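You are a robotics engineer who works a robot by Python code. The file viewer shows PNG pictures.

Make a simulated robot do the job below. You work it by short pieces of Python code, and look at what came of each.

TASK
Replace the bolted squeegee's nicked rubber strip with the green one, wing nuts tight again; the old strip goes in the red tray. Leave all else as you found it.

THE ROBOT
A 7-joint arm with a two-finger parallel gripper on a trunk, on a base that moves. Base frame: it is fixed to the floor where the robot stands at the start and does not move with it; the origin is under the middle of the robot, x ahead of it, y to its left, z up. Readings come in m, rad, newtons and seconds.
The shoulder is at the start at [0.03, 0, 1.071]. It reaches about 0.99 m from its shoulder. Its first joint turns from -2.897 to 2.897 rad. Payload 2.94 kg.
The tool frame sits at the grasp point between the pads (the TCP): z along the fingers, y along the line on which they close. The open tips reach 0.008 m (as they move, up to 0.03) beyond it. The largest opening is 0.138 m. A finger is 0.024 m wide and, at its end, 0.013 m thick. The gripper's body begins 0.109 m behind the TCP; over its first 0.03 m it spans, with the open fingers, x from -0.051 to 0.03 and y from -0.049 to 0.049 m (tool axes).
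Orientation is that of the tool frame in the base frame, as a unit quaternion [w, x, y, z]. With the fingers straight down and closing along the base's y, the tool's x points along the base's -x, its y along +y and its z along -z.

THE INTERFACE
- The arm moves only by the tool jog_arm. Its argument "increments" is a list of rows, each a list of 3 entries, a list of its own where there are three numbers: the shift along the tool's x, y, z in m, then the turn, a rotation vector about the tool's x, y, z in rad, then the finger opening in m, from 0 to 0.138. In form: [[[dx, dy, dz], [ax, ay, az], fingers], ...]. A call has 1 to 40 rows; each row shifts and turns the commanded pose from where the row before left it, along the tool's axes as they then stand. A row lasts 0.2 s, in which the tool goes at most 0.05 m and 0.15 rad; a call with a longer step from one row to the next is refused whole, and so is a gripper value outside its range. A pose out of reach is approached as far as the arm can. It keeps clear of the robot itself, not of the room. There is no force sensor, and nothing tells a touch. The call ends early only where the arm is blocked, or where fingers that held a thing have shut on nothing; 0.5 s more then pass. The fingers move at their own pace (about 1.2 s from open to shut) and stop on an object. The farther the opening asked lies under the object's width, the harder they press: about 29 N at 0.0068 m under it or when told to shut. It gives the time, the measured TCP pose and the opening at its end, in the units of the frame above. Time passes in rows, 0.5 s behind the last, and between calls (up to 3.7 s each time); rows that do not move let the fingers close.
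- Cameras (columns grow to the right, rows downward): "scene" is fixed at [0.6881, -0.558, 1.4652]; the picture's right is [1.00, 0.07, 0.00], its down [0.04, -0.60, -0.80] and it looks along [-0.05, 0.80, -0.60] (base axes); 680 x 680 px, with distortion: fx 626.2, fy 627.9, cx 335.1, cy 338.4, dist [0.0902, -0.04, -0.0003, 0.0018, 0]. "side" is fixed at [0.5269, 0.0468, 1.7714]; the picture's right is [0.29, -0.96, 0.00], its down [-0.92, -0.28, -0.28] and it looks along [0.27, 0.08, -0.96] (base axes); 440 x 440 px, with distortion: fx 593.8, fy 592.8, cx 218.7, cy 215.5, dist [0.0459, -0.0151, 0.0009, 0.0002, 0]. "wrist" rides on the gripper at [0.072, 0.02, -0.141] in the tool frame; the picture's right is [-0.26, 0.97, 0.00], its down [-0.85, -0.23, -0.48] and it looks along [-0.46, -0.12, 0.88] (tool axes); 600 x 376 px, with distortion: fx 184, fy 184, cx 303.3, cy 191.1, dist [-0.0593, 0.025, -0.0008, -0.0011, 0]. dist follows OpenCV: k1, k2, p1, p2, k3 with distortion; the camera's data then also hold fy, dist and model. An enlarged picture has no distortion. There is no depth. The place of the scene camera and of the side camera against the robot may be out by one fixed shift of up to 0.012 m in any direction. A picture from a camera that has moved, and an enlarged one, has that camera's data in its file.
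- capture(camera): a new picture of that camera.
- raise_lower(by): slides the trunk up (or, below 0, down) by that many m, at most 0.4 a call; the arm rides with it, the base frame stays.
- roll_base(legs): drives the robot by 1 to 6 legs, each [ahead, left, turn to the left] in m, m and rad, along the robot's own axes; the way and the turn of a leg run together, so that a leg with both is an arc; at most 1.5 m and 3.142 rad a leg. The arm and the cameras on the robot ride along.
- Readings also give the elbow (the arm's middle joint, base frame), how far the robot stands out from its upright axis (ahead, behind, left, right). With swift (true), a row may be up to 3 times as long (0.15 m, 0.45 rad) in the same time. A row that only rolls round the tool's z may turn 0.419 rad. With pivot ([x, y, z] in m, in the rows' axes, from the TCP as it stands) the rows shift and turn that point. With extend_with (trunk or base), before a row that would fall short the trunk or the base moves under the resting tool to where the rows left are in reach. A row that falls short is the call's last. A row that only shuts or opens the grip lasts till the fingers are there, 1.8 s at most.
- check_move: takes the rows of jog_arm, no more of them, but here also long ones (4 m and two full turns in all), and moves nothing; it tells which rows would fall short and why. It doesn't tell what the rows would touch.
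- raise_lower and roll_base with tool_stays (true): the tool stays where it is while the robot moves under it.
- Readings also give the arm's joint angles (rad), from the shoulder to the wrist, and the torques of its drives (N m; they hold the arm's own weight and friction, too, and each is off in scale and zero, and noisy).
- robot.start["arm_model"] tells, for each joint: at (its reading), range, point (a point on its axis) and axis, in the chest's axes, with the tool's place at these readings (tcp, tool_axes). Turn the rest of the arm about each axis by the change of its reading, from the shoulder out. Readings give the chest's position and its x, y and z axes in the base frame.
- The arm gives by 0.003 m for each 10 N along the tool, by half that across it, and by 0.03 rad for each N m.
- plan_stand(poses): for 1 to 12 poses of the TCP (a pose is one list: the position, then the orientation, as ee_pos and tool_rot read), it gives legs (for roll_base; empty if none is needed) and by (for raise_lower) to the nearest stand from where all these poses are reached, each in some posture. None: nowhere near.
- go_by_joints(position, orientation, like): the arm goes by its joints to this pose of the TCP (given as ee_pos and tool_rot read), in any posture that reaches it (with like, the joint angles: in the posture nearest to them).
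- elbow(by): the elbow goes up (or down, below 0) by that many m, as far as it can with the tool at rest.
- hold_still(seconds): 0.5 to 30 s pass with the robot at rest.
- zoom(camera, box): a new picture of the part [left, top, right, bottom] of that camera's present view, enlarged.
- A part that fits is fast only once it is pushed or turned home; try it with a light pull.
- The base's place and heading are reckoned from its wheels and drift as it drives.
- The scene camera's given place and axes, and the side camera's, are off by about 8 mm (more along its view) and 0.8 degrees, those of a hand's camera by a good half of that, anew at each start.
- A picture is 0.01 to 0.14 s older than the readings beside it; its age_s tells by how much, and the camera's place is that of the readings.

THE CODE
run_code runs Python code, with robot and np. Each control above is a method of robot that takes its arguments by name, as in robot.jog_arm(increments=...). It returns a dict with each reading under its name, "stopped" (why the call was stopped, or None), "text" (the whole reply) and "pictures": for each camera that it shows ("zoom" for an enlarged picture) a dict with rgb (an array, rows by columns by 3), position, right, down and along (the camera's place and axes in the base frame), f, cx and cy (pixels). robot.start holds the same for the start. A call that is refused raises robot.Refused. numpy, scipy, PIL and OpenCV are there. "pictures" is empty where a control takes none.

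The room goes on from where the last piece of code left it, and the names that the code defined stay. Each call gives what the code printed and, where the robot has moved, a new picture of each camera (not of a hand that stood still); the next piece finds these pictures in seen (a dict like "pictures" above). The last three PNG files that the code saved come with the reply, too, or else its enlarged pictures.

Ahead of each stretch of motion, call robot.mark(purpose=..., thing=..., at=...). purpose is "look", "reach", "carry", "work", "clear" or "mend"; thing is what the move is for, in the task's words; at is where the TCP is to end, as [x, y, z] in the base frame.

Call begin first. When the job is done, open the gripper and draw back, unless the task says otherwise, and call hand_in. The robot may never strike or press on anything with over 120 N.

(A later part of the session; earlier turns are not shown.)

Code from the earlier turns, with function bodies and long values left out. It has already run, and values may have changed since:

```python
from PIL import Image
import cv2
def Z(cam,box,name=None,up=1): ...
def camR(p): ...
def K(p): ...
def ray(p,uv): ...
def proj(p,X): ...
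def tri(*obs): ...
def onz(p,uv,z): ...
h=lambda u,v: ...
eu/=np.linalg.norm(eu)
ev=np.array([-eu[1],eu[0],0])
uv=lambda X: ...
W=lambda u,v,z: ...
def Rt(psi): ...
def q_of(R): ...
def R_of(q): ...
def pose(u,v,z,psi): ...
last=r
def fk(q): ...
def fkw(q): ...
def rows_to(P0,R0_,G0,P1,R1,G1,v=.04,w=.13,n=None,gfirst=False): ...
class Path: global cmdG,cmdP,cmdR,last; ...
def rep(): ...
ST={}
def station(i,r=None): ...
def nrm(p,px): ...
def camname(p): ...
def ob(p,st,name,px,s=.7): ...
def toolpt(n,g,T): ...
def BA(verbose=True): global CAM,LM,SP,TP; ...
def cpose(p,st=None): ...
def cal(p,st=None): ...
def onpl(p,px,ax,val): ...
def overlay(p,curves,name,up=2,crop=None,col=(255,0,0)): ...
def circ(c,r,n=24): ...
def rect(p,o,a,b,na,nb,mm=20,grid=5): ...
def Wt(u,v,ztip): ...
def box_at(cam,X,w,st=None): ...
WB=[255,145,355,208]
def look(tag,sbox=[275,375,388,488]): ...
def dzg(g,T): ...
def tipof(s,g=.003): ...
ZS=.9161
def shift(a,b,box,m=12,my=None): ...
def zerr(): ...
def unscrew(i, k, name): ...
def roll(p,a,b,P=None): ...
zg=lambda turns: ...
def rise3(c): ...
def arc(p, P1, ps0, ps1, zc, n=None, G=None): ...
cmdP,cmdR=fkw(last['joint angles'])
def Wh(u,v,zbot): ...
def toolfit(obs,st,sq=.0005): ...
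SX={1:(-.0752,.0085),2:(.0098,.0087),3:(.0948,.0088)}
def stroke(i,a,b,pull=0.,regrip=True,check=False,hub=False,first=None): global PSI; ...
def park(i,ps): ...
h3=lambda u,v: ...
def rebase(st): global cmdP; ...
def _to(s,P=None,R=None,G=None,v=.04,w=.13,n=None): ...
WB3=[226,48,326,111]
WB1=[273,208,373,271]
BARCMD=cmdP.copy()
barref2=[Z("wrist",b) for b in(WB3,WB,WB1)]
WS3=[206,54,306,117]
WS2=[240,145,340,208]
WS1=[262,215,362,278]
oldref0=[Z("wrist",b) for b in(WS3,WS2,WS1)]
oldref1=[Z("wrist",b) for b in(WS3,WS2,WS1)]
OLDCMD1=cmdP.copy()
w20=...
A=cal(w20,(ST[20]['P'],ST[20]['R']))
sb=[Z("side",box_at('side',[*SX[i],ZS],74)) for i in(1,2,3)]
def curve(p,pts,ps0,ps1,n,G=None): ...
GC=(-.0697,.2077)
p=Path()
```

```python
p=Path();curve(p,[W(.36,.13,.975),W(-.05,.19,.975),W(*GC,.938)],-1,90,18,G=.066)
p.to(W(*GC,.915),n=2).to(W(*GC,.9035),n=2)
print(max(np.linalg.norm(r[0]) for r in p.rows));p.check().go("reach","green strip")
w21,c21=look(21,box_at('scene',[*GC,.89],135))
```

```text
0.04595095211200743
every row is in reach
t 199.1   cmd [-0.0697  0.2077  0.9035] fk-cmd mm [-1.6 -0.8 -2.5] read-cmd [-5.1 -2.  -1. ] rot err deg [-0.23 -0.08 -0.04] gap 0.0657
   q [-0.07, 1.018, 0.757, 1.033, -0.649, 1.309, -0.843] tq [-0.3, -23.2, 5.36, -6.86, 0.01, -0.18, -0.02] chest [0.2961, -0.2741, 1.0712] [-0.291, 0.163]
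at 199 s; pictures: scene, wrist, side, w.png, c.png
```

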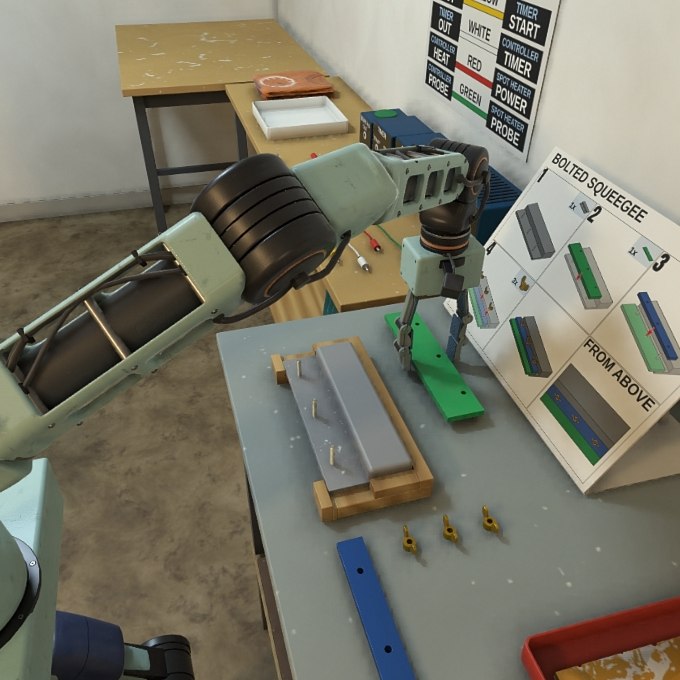

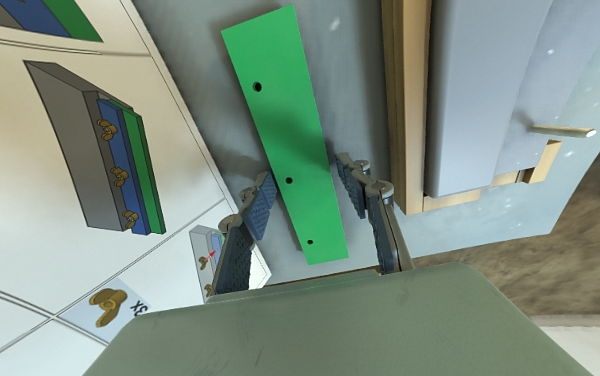

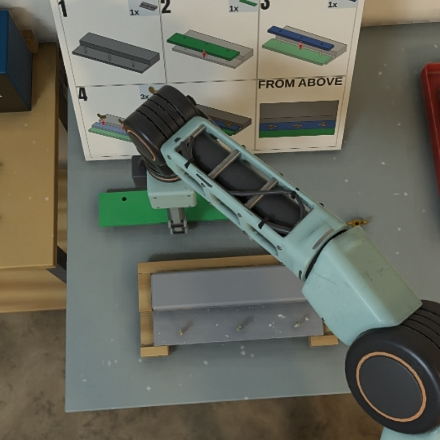

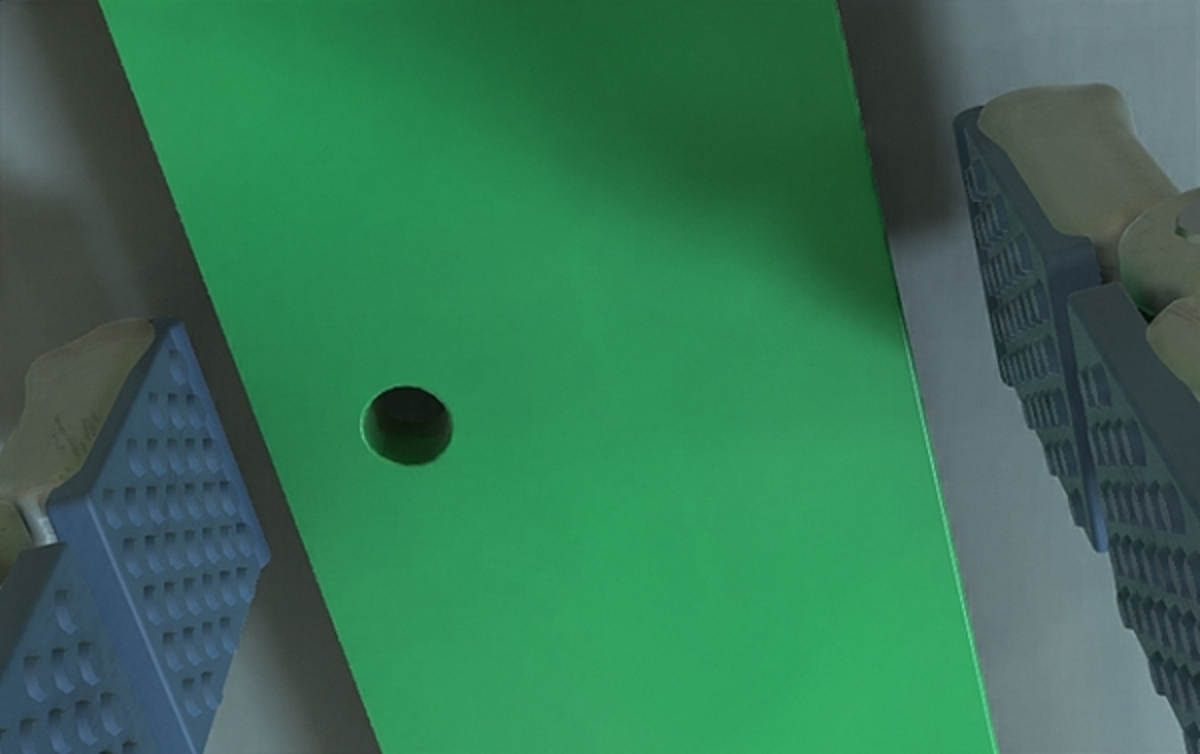

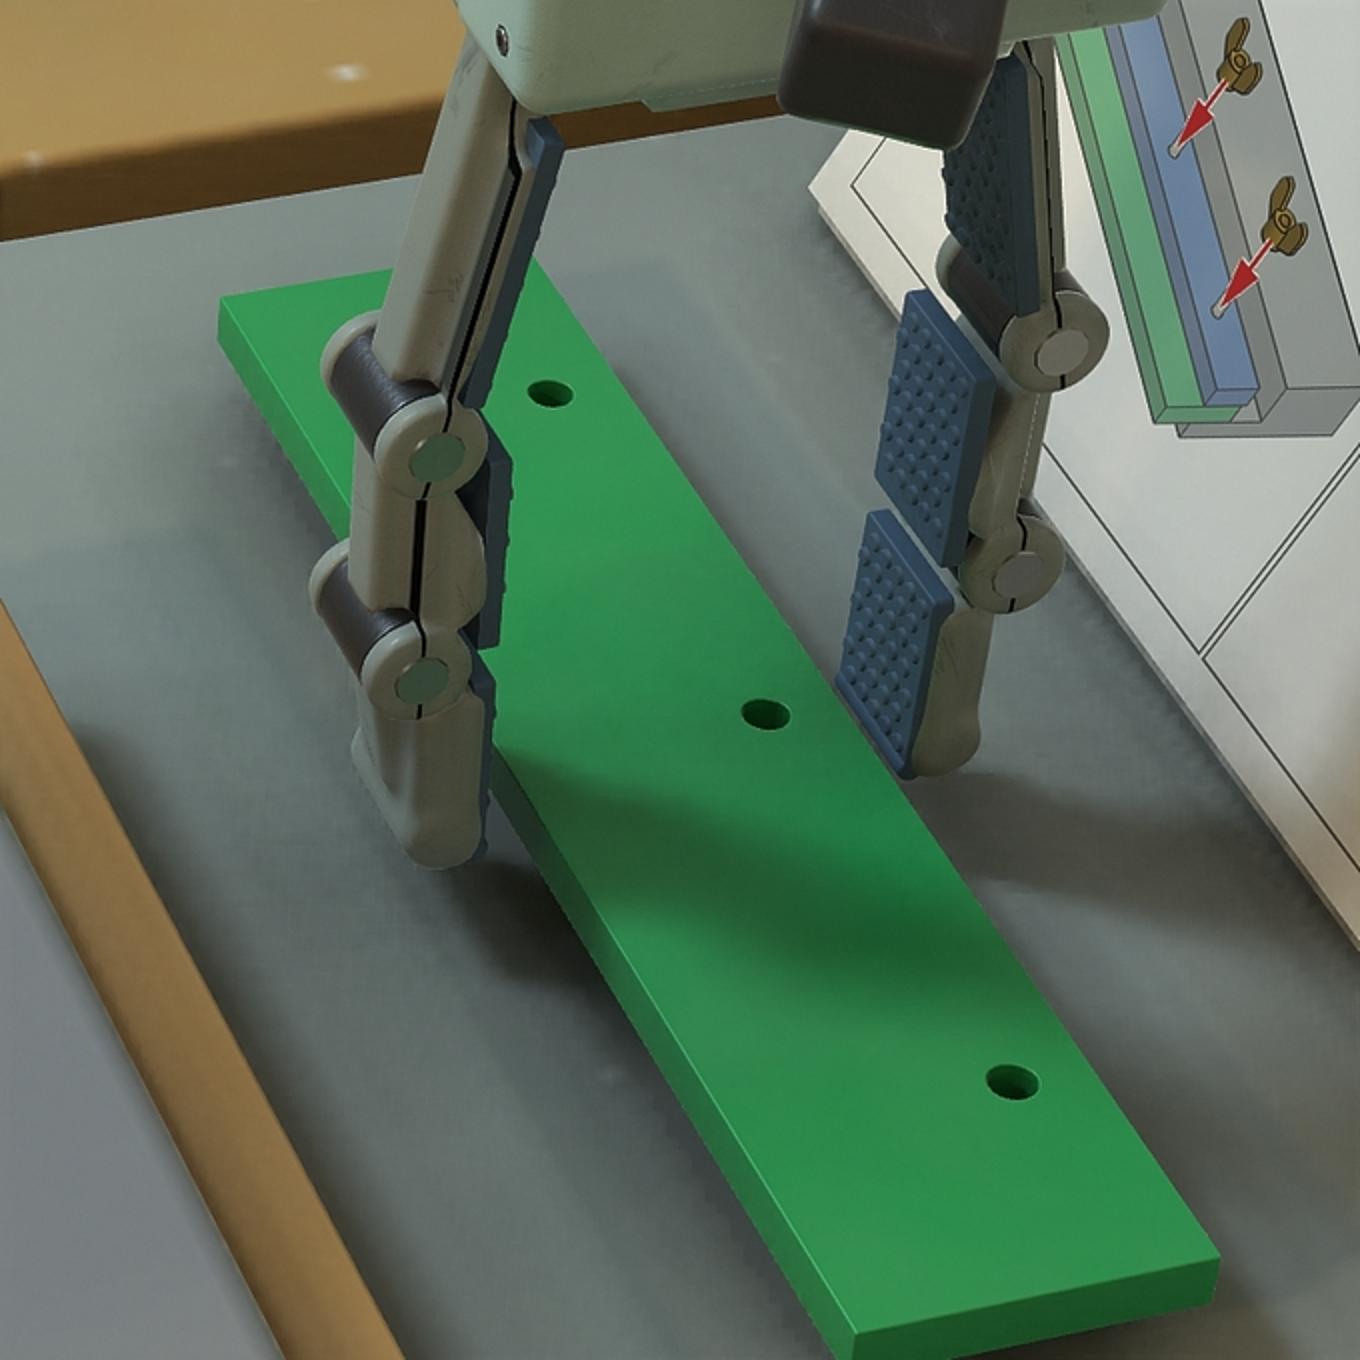

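```python
def ell(p,c0,r0,dark=True,show=None):
    # edge points along rays round c0, robust ellipse fit
    g=cv2.GaussianBlur(p['rgb'].astype('f4'),(0,0),.7);c=np.array(c0,float)
    from scipy.ndimage import map_coordinates as mc
    for it in range(3):
        ptsE=[]
        for a in np.linspace(0,2*np.pi,72,endpoint=False):
            rr=np.arange(.7*r0,1.3*r0,.1);xy=c+np.outer(rr,[np.cos(a),np.sin(a)])
            v=sum(mc(g[...,k],[xy[:,1],xy[:,0]],order=1) for k in range(3));d=v[10:]-v[:-10]
            j=np.argmax(d if dark else np.abs(d))+5;ptsE.append(xy[j])
        E=np.array(ptsE,'f4')
        for _ in range(3):
            (cx,cy),(a_,b_),an=cv2.fitEllipse(E);an_=np.radians(an);D=(E-[cx,cy])@np.array([[np.cos(an_),-np.sin(an_)],[np.sin(an_),np.cos(an_)]])
            e=np.abs(np.hypot(D[:,0]/a_*2,D[:,1]/b_*2)-1);E=E[e<=max(np.percentile(e,85),.02)]
        c=np.array([cx,cy])
    return c,(a_,b_)
gr=[Z("wrist",b) for b in(WS3,WS2,WS1)]
I=(np.zeros(3),np.eye(3))
def strip_holes(ps,y=-.015,z=.023):
    out=[]
    for p_,x in zip(ps,(.085,0,-.085)):
        A=cal(p_,I);c0=proj(A,[x,y,z])[0];r0=np.linalg.norm(proj(A,circ([x,y,z],.0035))-c0,axis=1).mean()
        g=cv2.GaussianBlur(p_['rgb'].astype('f4').sum(2),(0,0),r0/2);l,t=(c0-25).astype(int);j=np.unravel_index(np.argmin(g[t:t+50,l:l+50]),(50,50))
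        c,d=ell(p_,(l+j[1],t+j[0]),r0);out.append(c);print(c,np.round(d,1),round(2*r0,1),onpl(A,c,2,z))
    return out
gh=strip_holes(gr)
toolfit([(gr[0],'g_h3',gh[0]),(gr[1],'g_h2',gh[1]),(gr[2],'g_h1',gh[2]),(c21,('A',1,1),h(421,682)),(c21,('A',1,-1),h(1020,574)),(c21,('B',1,1),h(436,459)),(c21,('B',1,-1),h(1062,351))],21)
def tile(ps,name,half=60,up=4,cs=None):
    Image.fromarray(np.vstack([np.hstack([cv2.resize(x['rgb'][188-half:188+half,300-half:300+half],None,fx=up,fy=up,interpolation=cv2.INTER_CUBIC) for x in row]) for row in ps])).save(name+'.png')
tile([oldref0,oldref1,gr],'a')
```

```text
[307.9248 198.4263] [51.9 61.7] 55.7 [ 0.0843 -0.0164  0.023 ]
[293.972  212.6224] [39.5 44.9] 40.3 [-0.0004 -0.0162  0.023 ]
[286.6118 158.7422] [26.2 35.9] 29.9 [-0.085 -0.016  0.023]
cost 12.2 tcp [-0.0695  0.2065  0.9029] tcp-cmd mm [ 0.2299 -1.1889 -0.5805] tip-cmd [ 0.2708 -1.2565] squeegee shift [0. 0.] z axis [ 0.0015 -0.0025 -1.    ]
at 199 s; pictures: a.png
```

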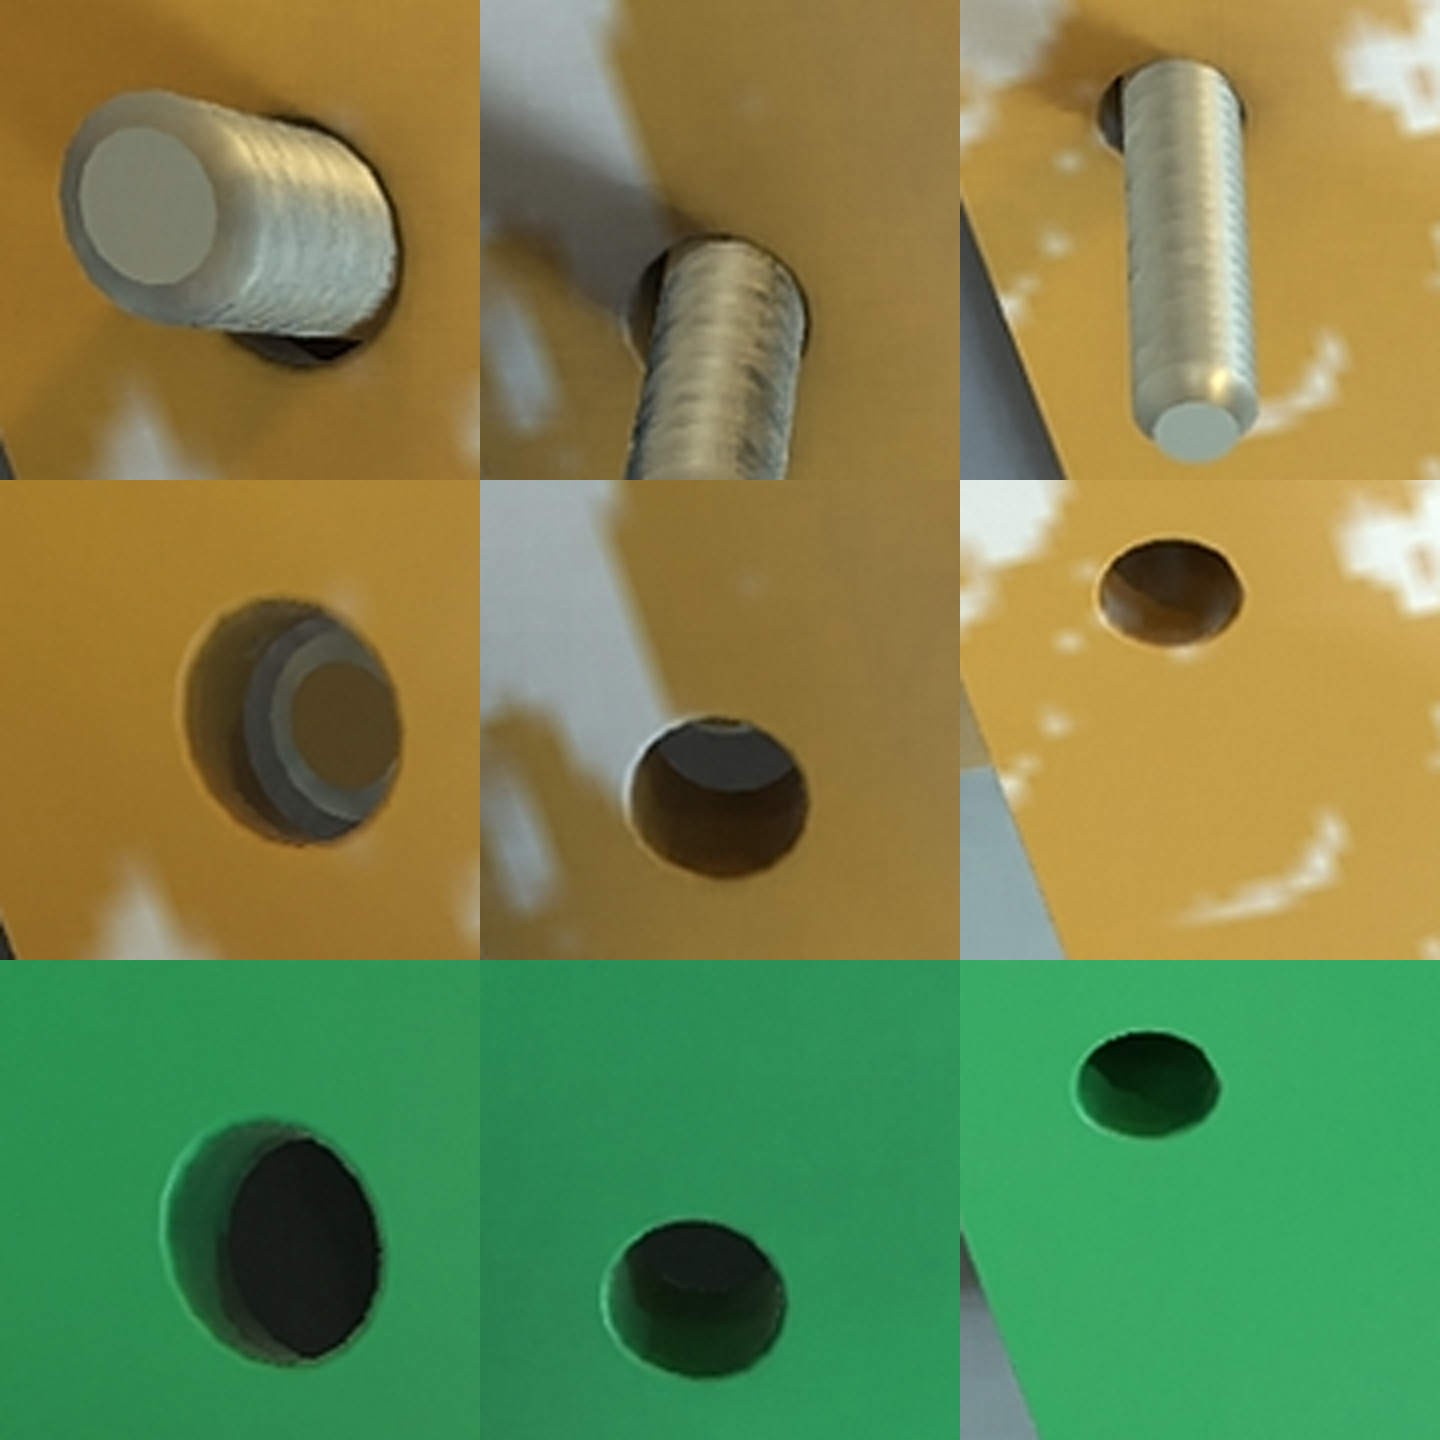

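```python
Path().by(-.0005,.0012,-.0002,G=.06).to(G=.047).go("reach","green strip")
assert .051<last['finger_gap']<.056
H=OLDCMD1+[0,0,.003]
p=Path().by(dz=.006,n=1).by(dz=.02,n=1)
curve(p,[W(-.07,.2,.99),H+[0,0,.04]+.02*ev,H+[0,0,.010]],90,90,11);p.to(H,n=3).go("carry","green strip")
def hover_look(st,boxes=(WS3,WS2,WS1)):
    station(st);g=[Z("wrist",b) for b in boxes];c=Z("scene",[260,335,400,500],"c",2);s=Z("side",box_at('side',[*SX[1],ZS],74),"s",2);return g,c,s
g22,c22,s22=hover_look(22);tile([oldref1,g22],'a')
```

```text
t 199.8   cmd [-0.0702  0.2089  0.9033] fk-cmd mm [-1.6 -0.2 -1.5] read-cmd [-4.6 -1.  -1.2] rot err deg [-0.12 -0.01 -0.12] gap 0.0539
   q [-0.073, 1.021, 0.756, 1.023, -0.649, 1.312, -0.845] tq [0.24, -23.0, 5.17, -6.82, -0.16, -0.22, 0.05] chest [0.2962, -0.2741, 1.0711] [-0.291, 0.163]
t 203.4   cmd [ 0.0095 -0.0064  0.9542] fk-cmd mm [-0.7 -0.2 -2.3] read-cmd [-3.4 -0.7 -3.1] rot err deg [-0.11 -0.12 -0.1 ] gap 0.0539
   q [0.374, 0.38, 0.976, 1.995, -0.384, 0.965, -0.775] tq [-0.12, -11.32, 3.83, -7.99, 0.01, -0.17, -0.03] chest [0.2958, -0.274, 1.0703] [-0.291, 0.163]
at 203 s; pictures: scene, wrist, side, c.png, s.png, a.png
```

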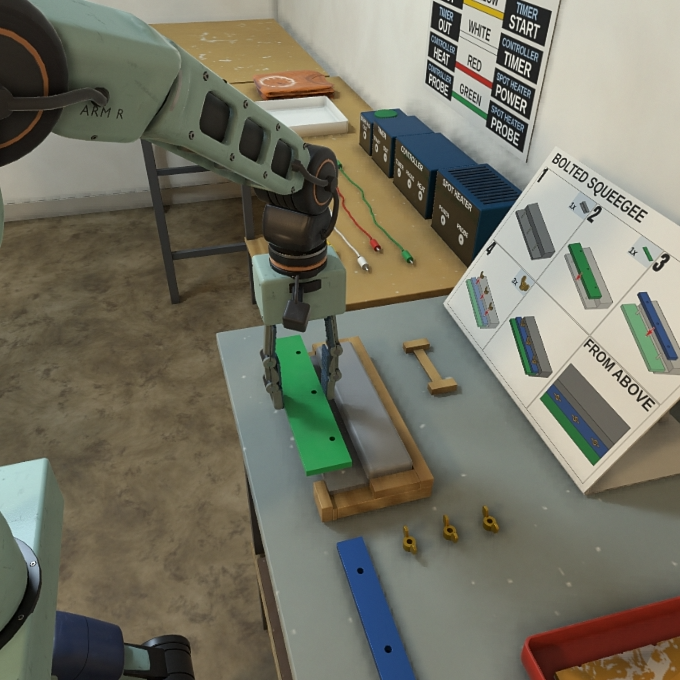

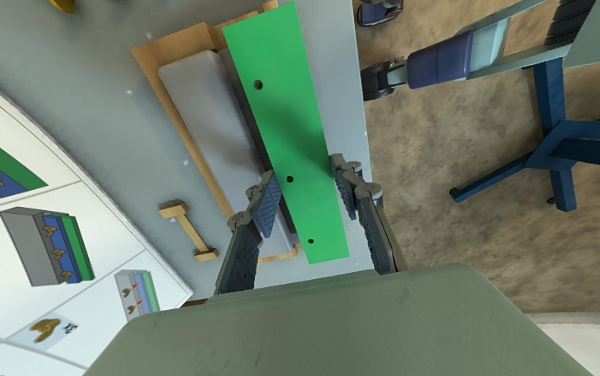

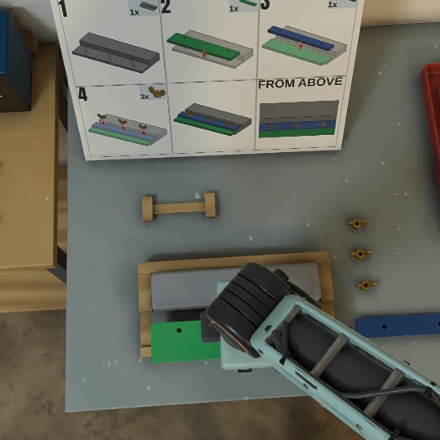

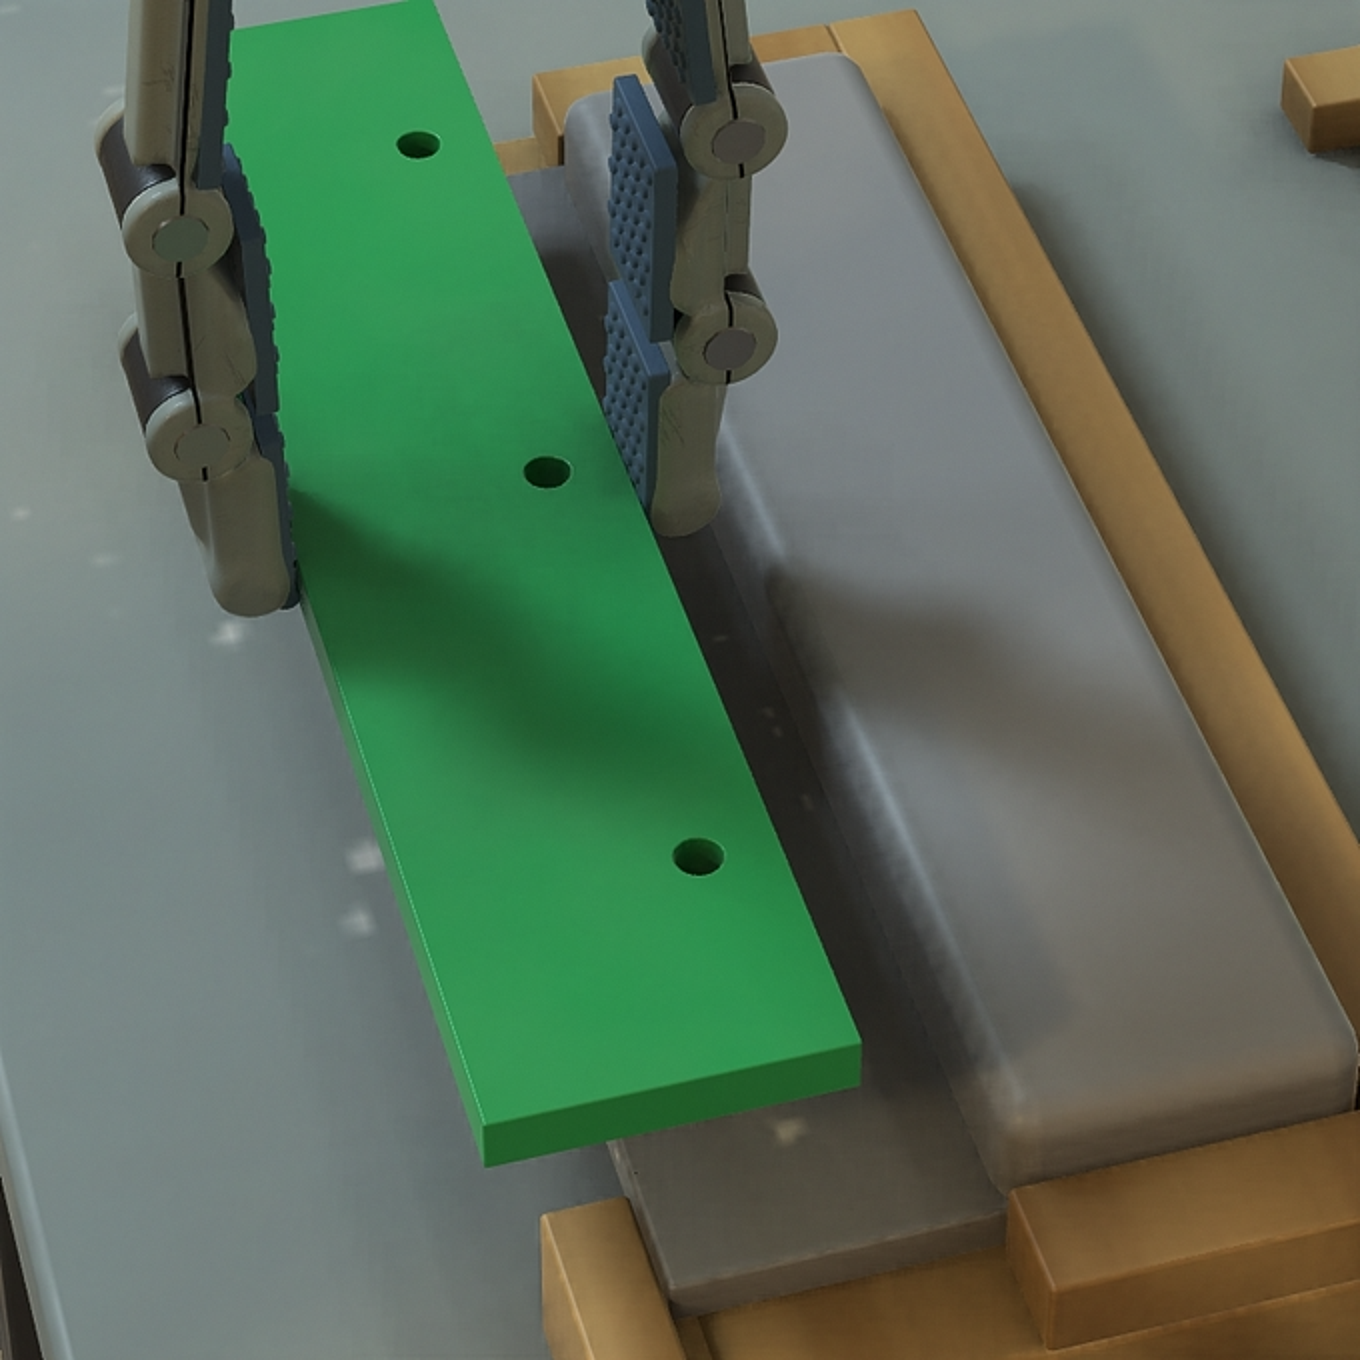

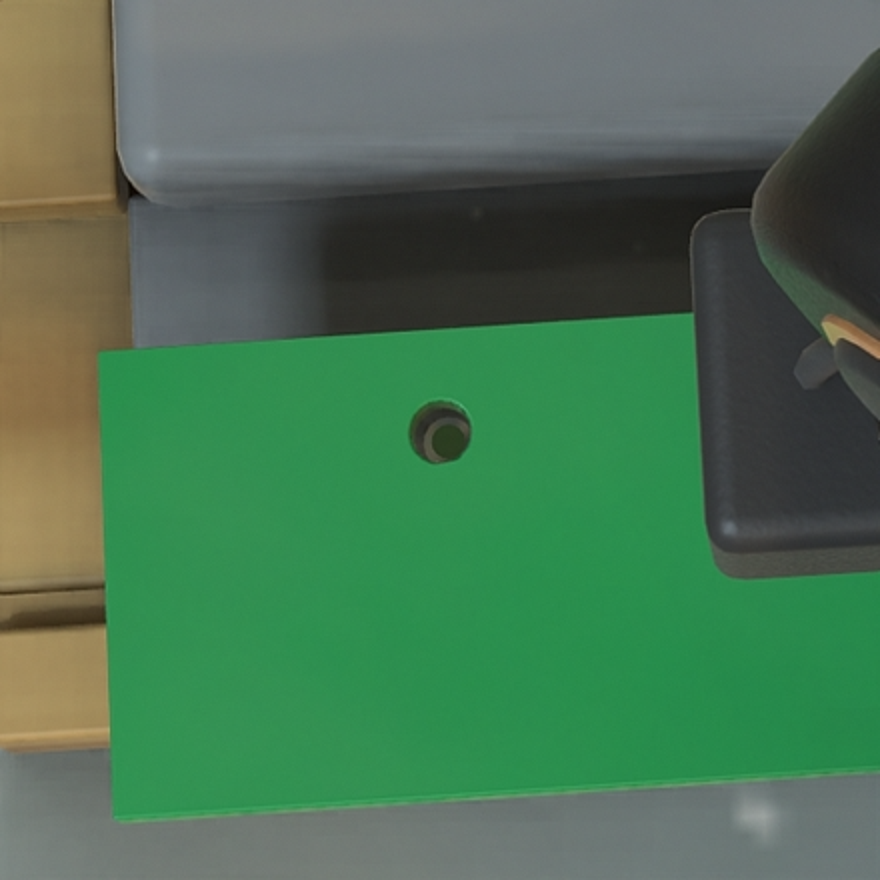

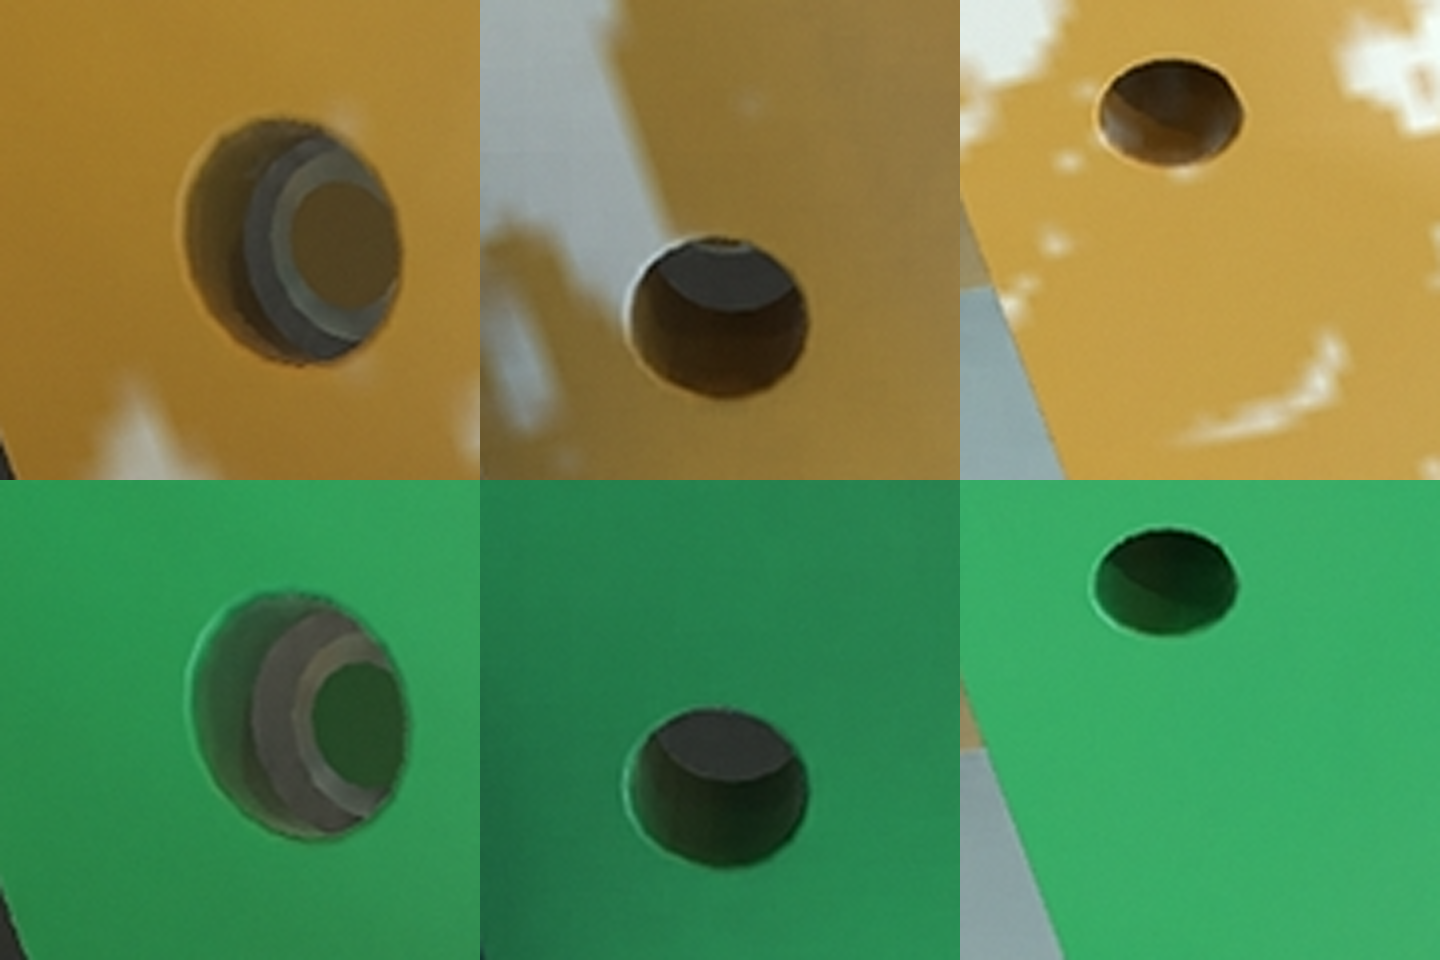

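```python
C=cal(c22);S=cal(s22)
h1=tri((S,h(440,432)),(C,h(418,145)))[0];print('hole1',h1,'stud1',onz(S,h(448,441),ZS))
print('hole2',onz(C,h(547,472),h1[2]),'hole3',onz(C,h(698.5,857),h1[2]))
gh=strip_holes(g22,z=.0235)
A=cal(g22[0],I);px=(240+(364+.5)/4-.5,128+(724-480+.5)/4-.5)
print('stud3 in tool',onpl(A,px,2,.0235+h1[2]-.0005-ZS))
```

```text
hole1 [-0.0751  0.0082  0.9289] stud1 [-0.0748  0.0083  0.9161]
hole2 [0.0096 0.0083 0.9289] hole3 [0.0945 0.0085 0.9289]
[314.8866 186.3031] [54.  64.2] 55.5 [ 0.0854 -0.0151  0.0235]
[299.4738 204.6663] [39.7 44.8] 40.2 [ 0.0006 -0.015   0.0235]
[291.1902 153.3509] [26.6 35.8] 29.9 [-0.0843 -0.0148  0.0235]
stud3 in tool [ 0.0856 -0.0154  0.0358]
at 203 s; pictures: none, as the robot has not moved
```

```python
e0=zerr()
Path().by(.0002,.0002,-.002,n=1).by(dz=-.006,n=4).go("carry","green strip")
g=[Z("wrist",b) for b in(WS3,WS2,WS1)];gh2=strip_holes(g,z=.0235)
if zerr()-e0<1.5 and np.abs(np.array(gh2[1:])-np.array(gh[1:])).max()<1.5:
    Path().by(dz=-.021,n=7).by(dz=-.0055,n=4).go("work","green strip")
g23,c23,s23=hover_look(23);tile([oldref0,g23],'a')
```

```text
t 204.7   cmd [ 0.0097 -0.0062  0.9462] fk-cmd mm [-2.1 -0.  -1.3] read-cmd [-4.4 -0.9 -0.8] rot err deg [-0.06 -0.04 -0.04] gap 0.0539
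   q [0.361, 0.393, 0.965, 2.002, -0.398, 0.948, -0.763] tq [-0.37, -11.28, 3.74, -7.54, -0.05, -0.23, 0.0] chest [0.2958, -0.274, 1.0703] [-0.291, 0.163]
[313.9349 186.6411] [52.1 62.5] 55.5 [ 0.0854 -0.0152  0.0235]
[299.5031 204.72  ] [39.6 45. ] 40.2 [ 0.0006 -0.015   0.0235]
[291.1217 153.2946] [26.7 35.5] 29.9 [-0.0843 -0.0148  0.0235]
t 207.2   cmd [ 0.0097 -0.0062  0.9197] fk-cmd mm [-0.2 -0.  -1.5] read-cmd [-3.4  0.1 -0.8] rot err deg [-0.15 -0.09 -0.13] gap 0.0539
   q [0.323, 0.438, 0.92, 2.032, -0.45, 0.888, -0.723] tq [-0.83, -12.34, 3.79, -6.75, -0.03, -0.22, 0.05] chest [0.2956, -0.2741, 1.0703] [-0.291, 0.163]
at 207 s; pictures: scene, wrist, side, c.png, s.png, a.png
```

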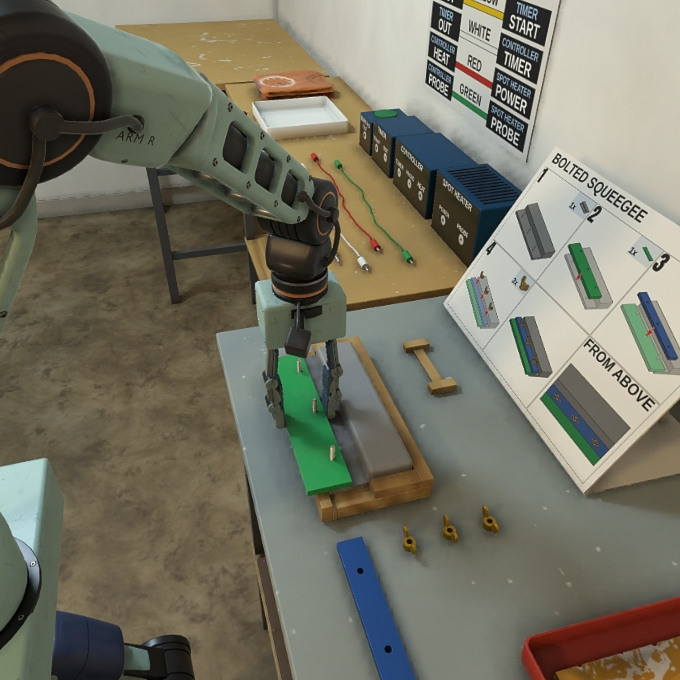

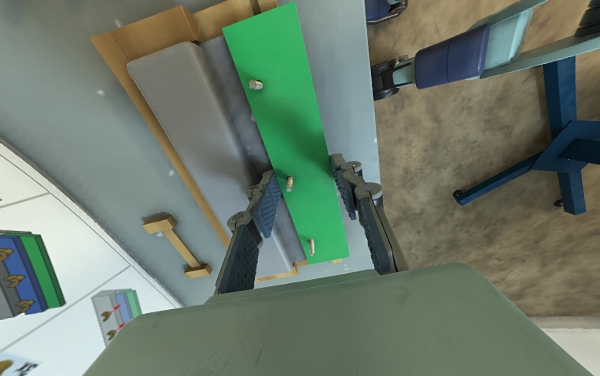

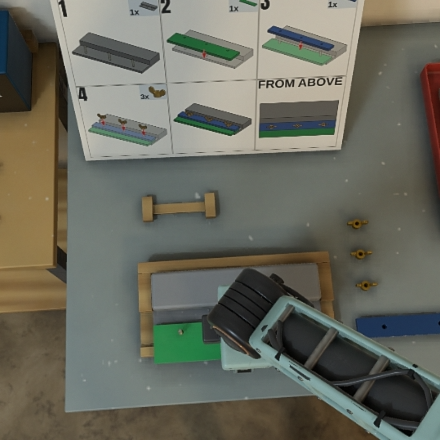

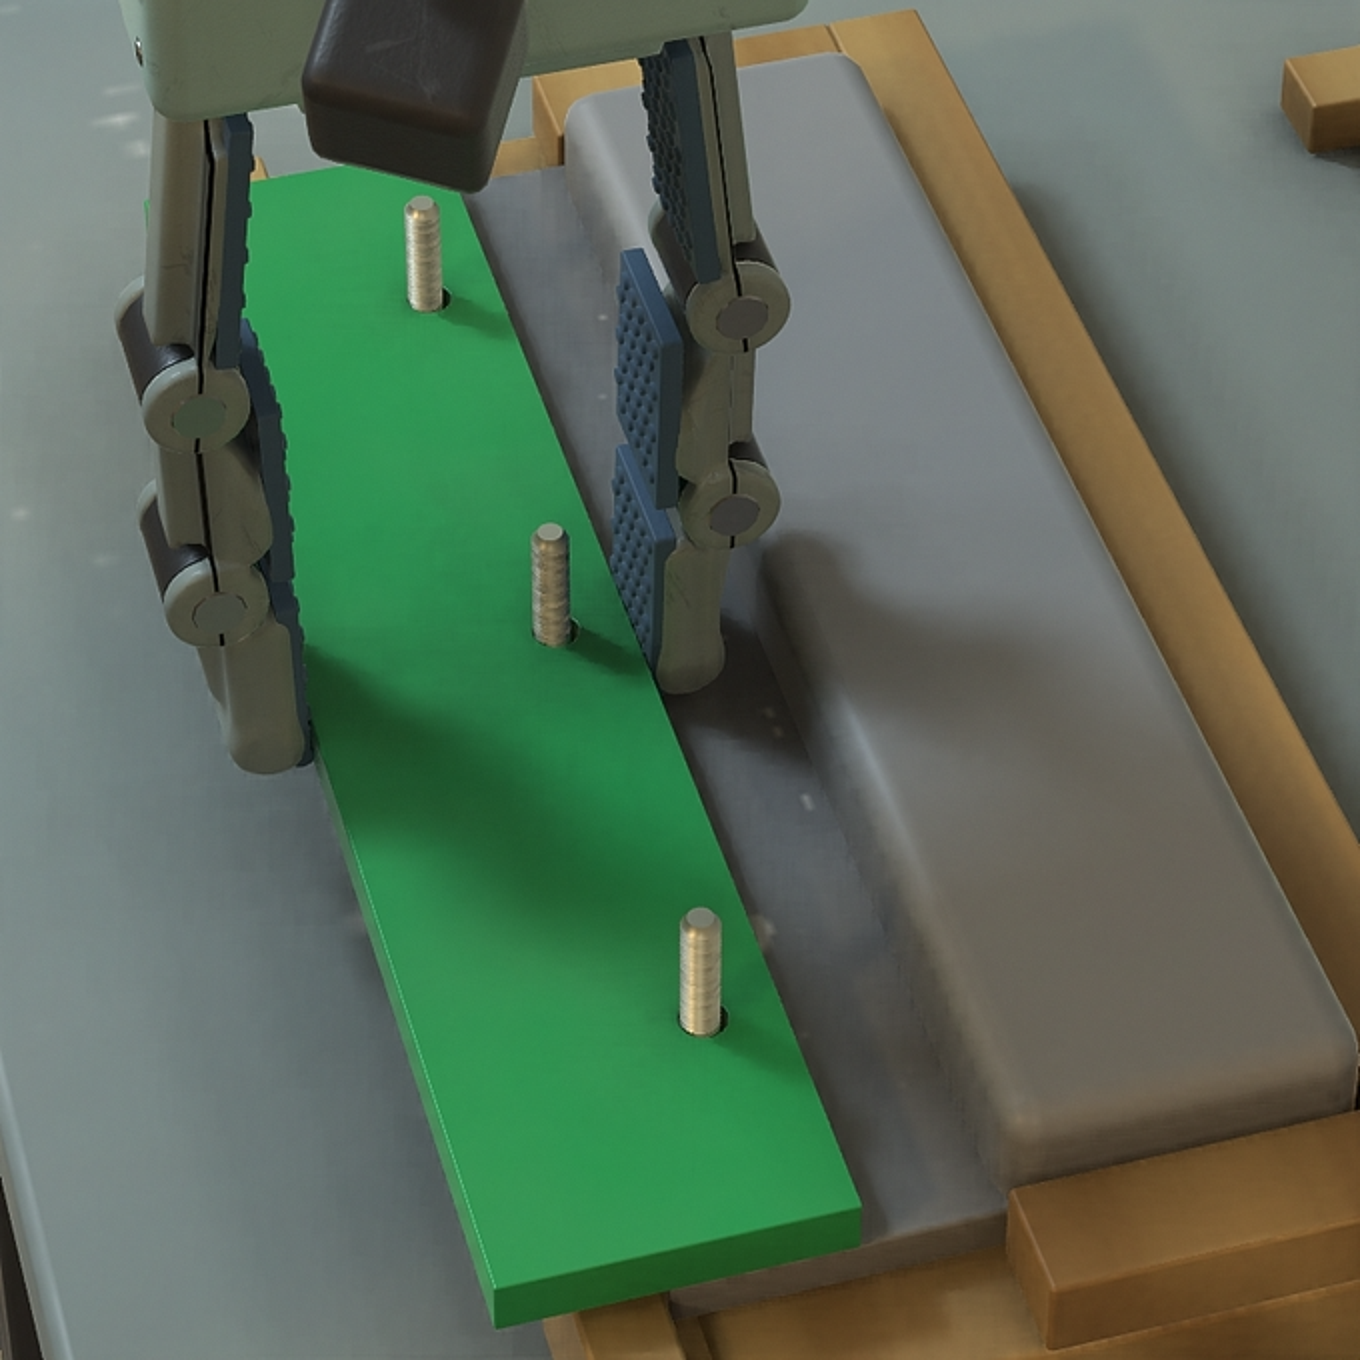

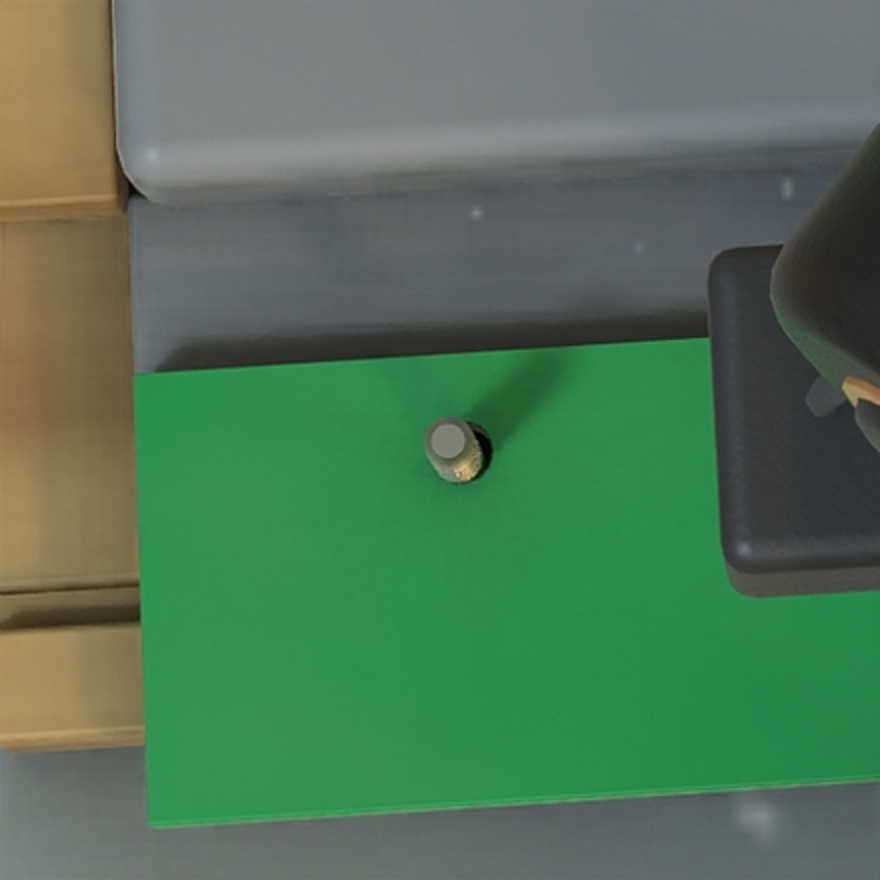

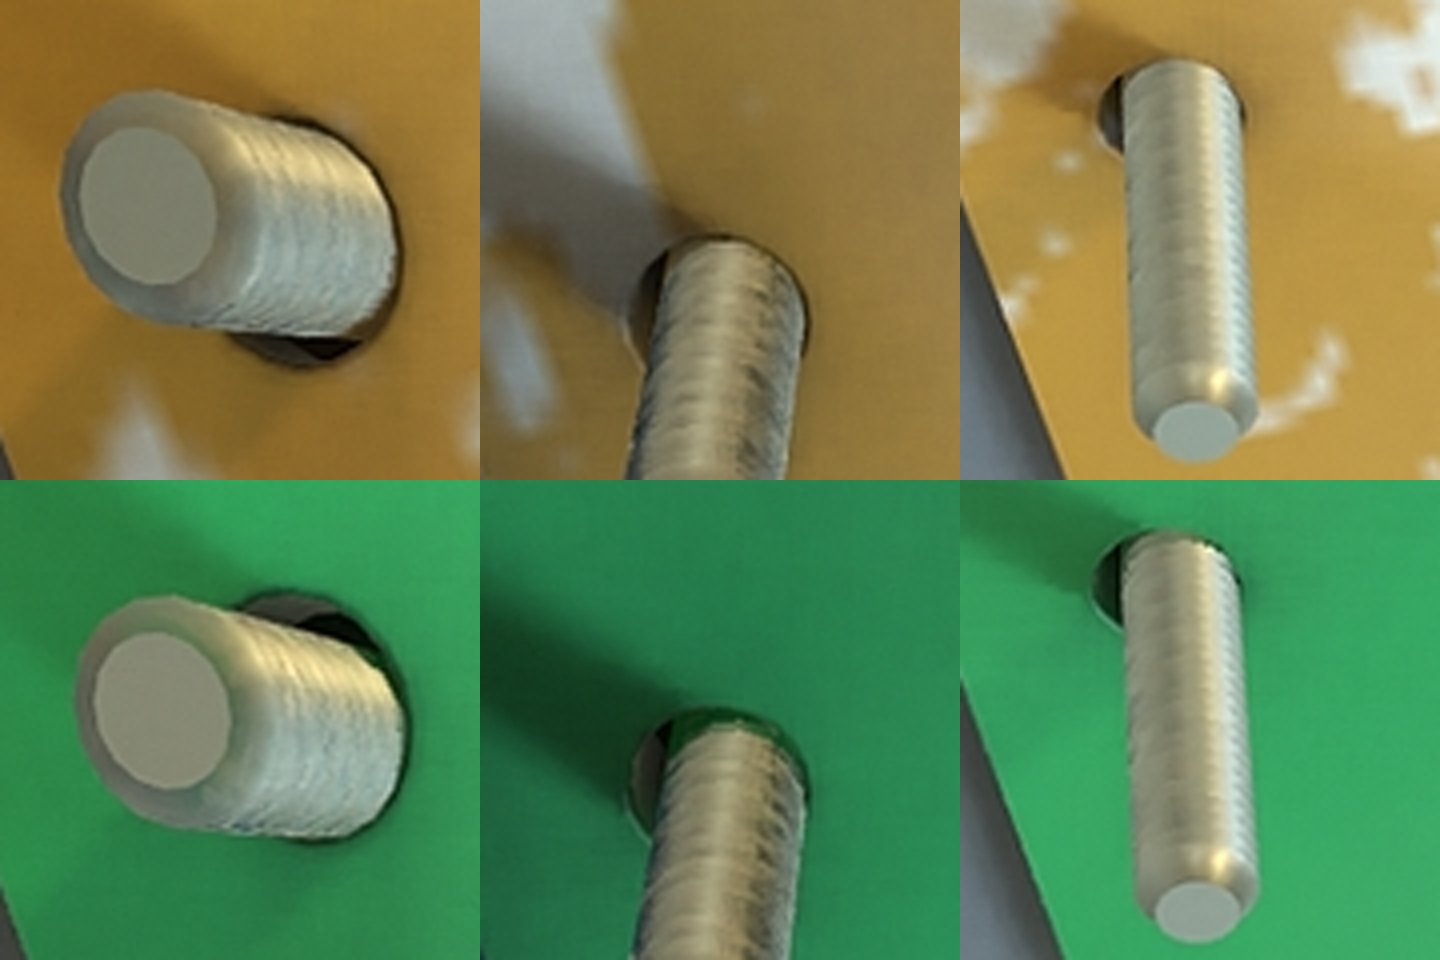

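```python
Path().by(-.0003,-.0003,-.002,n=2).go("work","green strip")
Path().to(G=.061).by(dz=.012,n=2).by(dz=.03,n=1).go("clear","green strip")
T=BARCMD+.0005*ev+[0,0,.0025]
p=Path();curve(p,[cmdP+.03*eu+[0,0,.02],T+[0,0,.085],T+[0,0,.02]],90,90,11,G=.041);p.to(T,n=3).go("reach","blue clamp bar")
w24,c24=look(24,[260,335,400,500])
br=[Z("wrist",b) for b in(WB3,WB,WB1)]
print('ref');b0=strip_holes(barref2,y=0,z=.023);print('now');b1=strip_holes(br,y=0,z=.023);tile([barref2,br],'a')
```

```text
t 207.8   cmd [ 0.0094 -0.0065  0.9177] fk-cmd mm [-0.5  0.4  0.5] read-cmd [-3.5  0.   1.2] rot err deg [-0.04 -0.11 -0.18] gap 0.0539
   q [0.321, 0.438, 0.92, 2.032, -0.452, 0.887, -0.719] tq [-0.34, -9.71, 3.14, -5.76, -0.08, -0.36, -0.09] chest [0.2955, -0.2744, 1.0704] [-0.291, 0.163]
t 209.3   cmd [ 0.0094 -0.0065  0.9597] fk-cmd mm [-0.9 -0.5 -1.6] read-cmd [-3.3 -1.  -2. ] rot err deg [-0.04  0.   -0.2 ] gap 0.0603
   q [0.398, 0.374, 1.004, 1.99, -0.38, 0.979, -0.775] tq [-1.05, -10.72, 3.46, -7.9, -0.06, -0.1, 0.04] chest [0.296, -0.2742, 1.0702] [-0.291, 0.163]
t 212.6   cmd [0.315  0.0005 0.892 ] fk-cmd mm [-1.3  0.3 -1.6] read-cmd [-4.2 -0.5 -0.4] rot err deg [-0.02 -0.   -0.19] gap 0.04
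   q [1.009, 0.428, 0.81, 2.103, -0.44, 0.784, -1.492] tq [-0.46, -11.65, 3.21, -6.4, -0.13, -0.29, 0.07] chest [0.2956, -0.274, 1.0703] [-0.291, 0.163]
ref
[300.6765 190.1319] [53.9 64.8] 56.8 [ 0.0851 -0.0003  0.023 ]
[297.0466 186.2032] [41.2 46.8] 40.9 [0.0002 0.     0.023 ]
[297.3102 182.0403] [27.1 36.1] 30.3 [-0.0844  0.0001  0.023 ]
now
[294.7548 183.9338] [53.9 64.5] 56.8 [ 0.086  -0.0008  0.023 ]
[291.8799 180.8066] [41.4 46.8] 40.9 [ 0.0014 -0.0006  0.023 ]
[292.9442 177.6261] [26.6 35.9] 30.3 [-0.083  -0.0005  0.023 ]
at 213 s; pictures: scene, wrist, side, w.png, c.png, a.png
```

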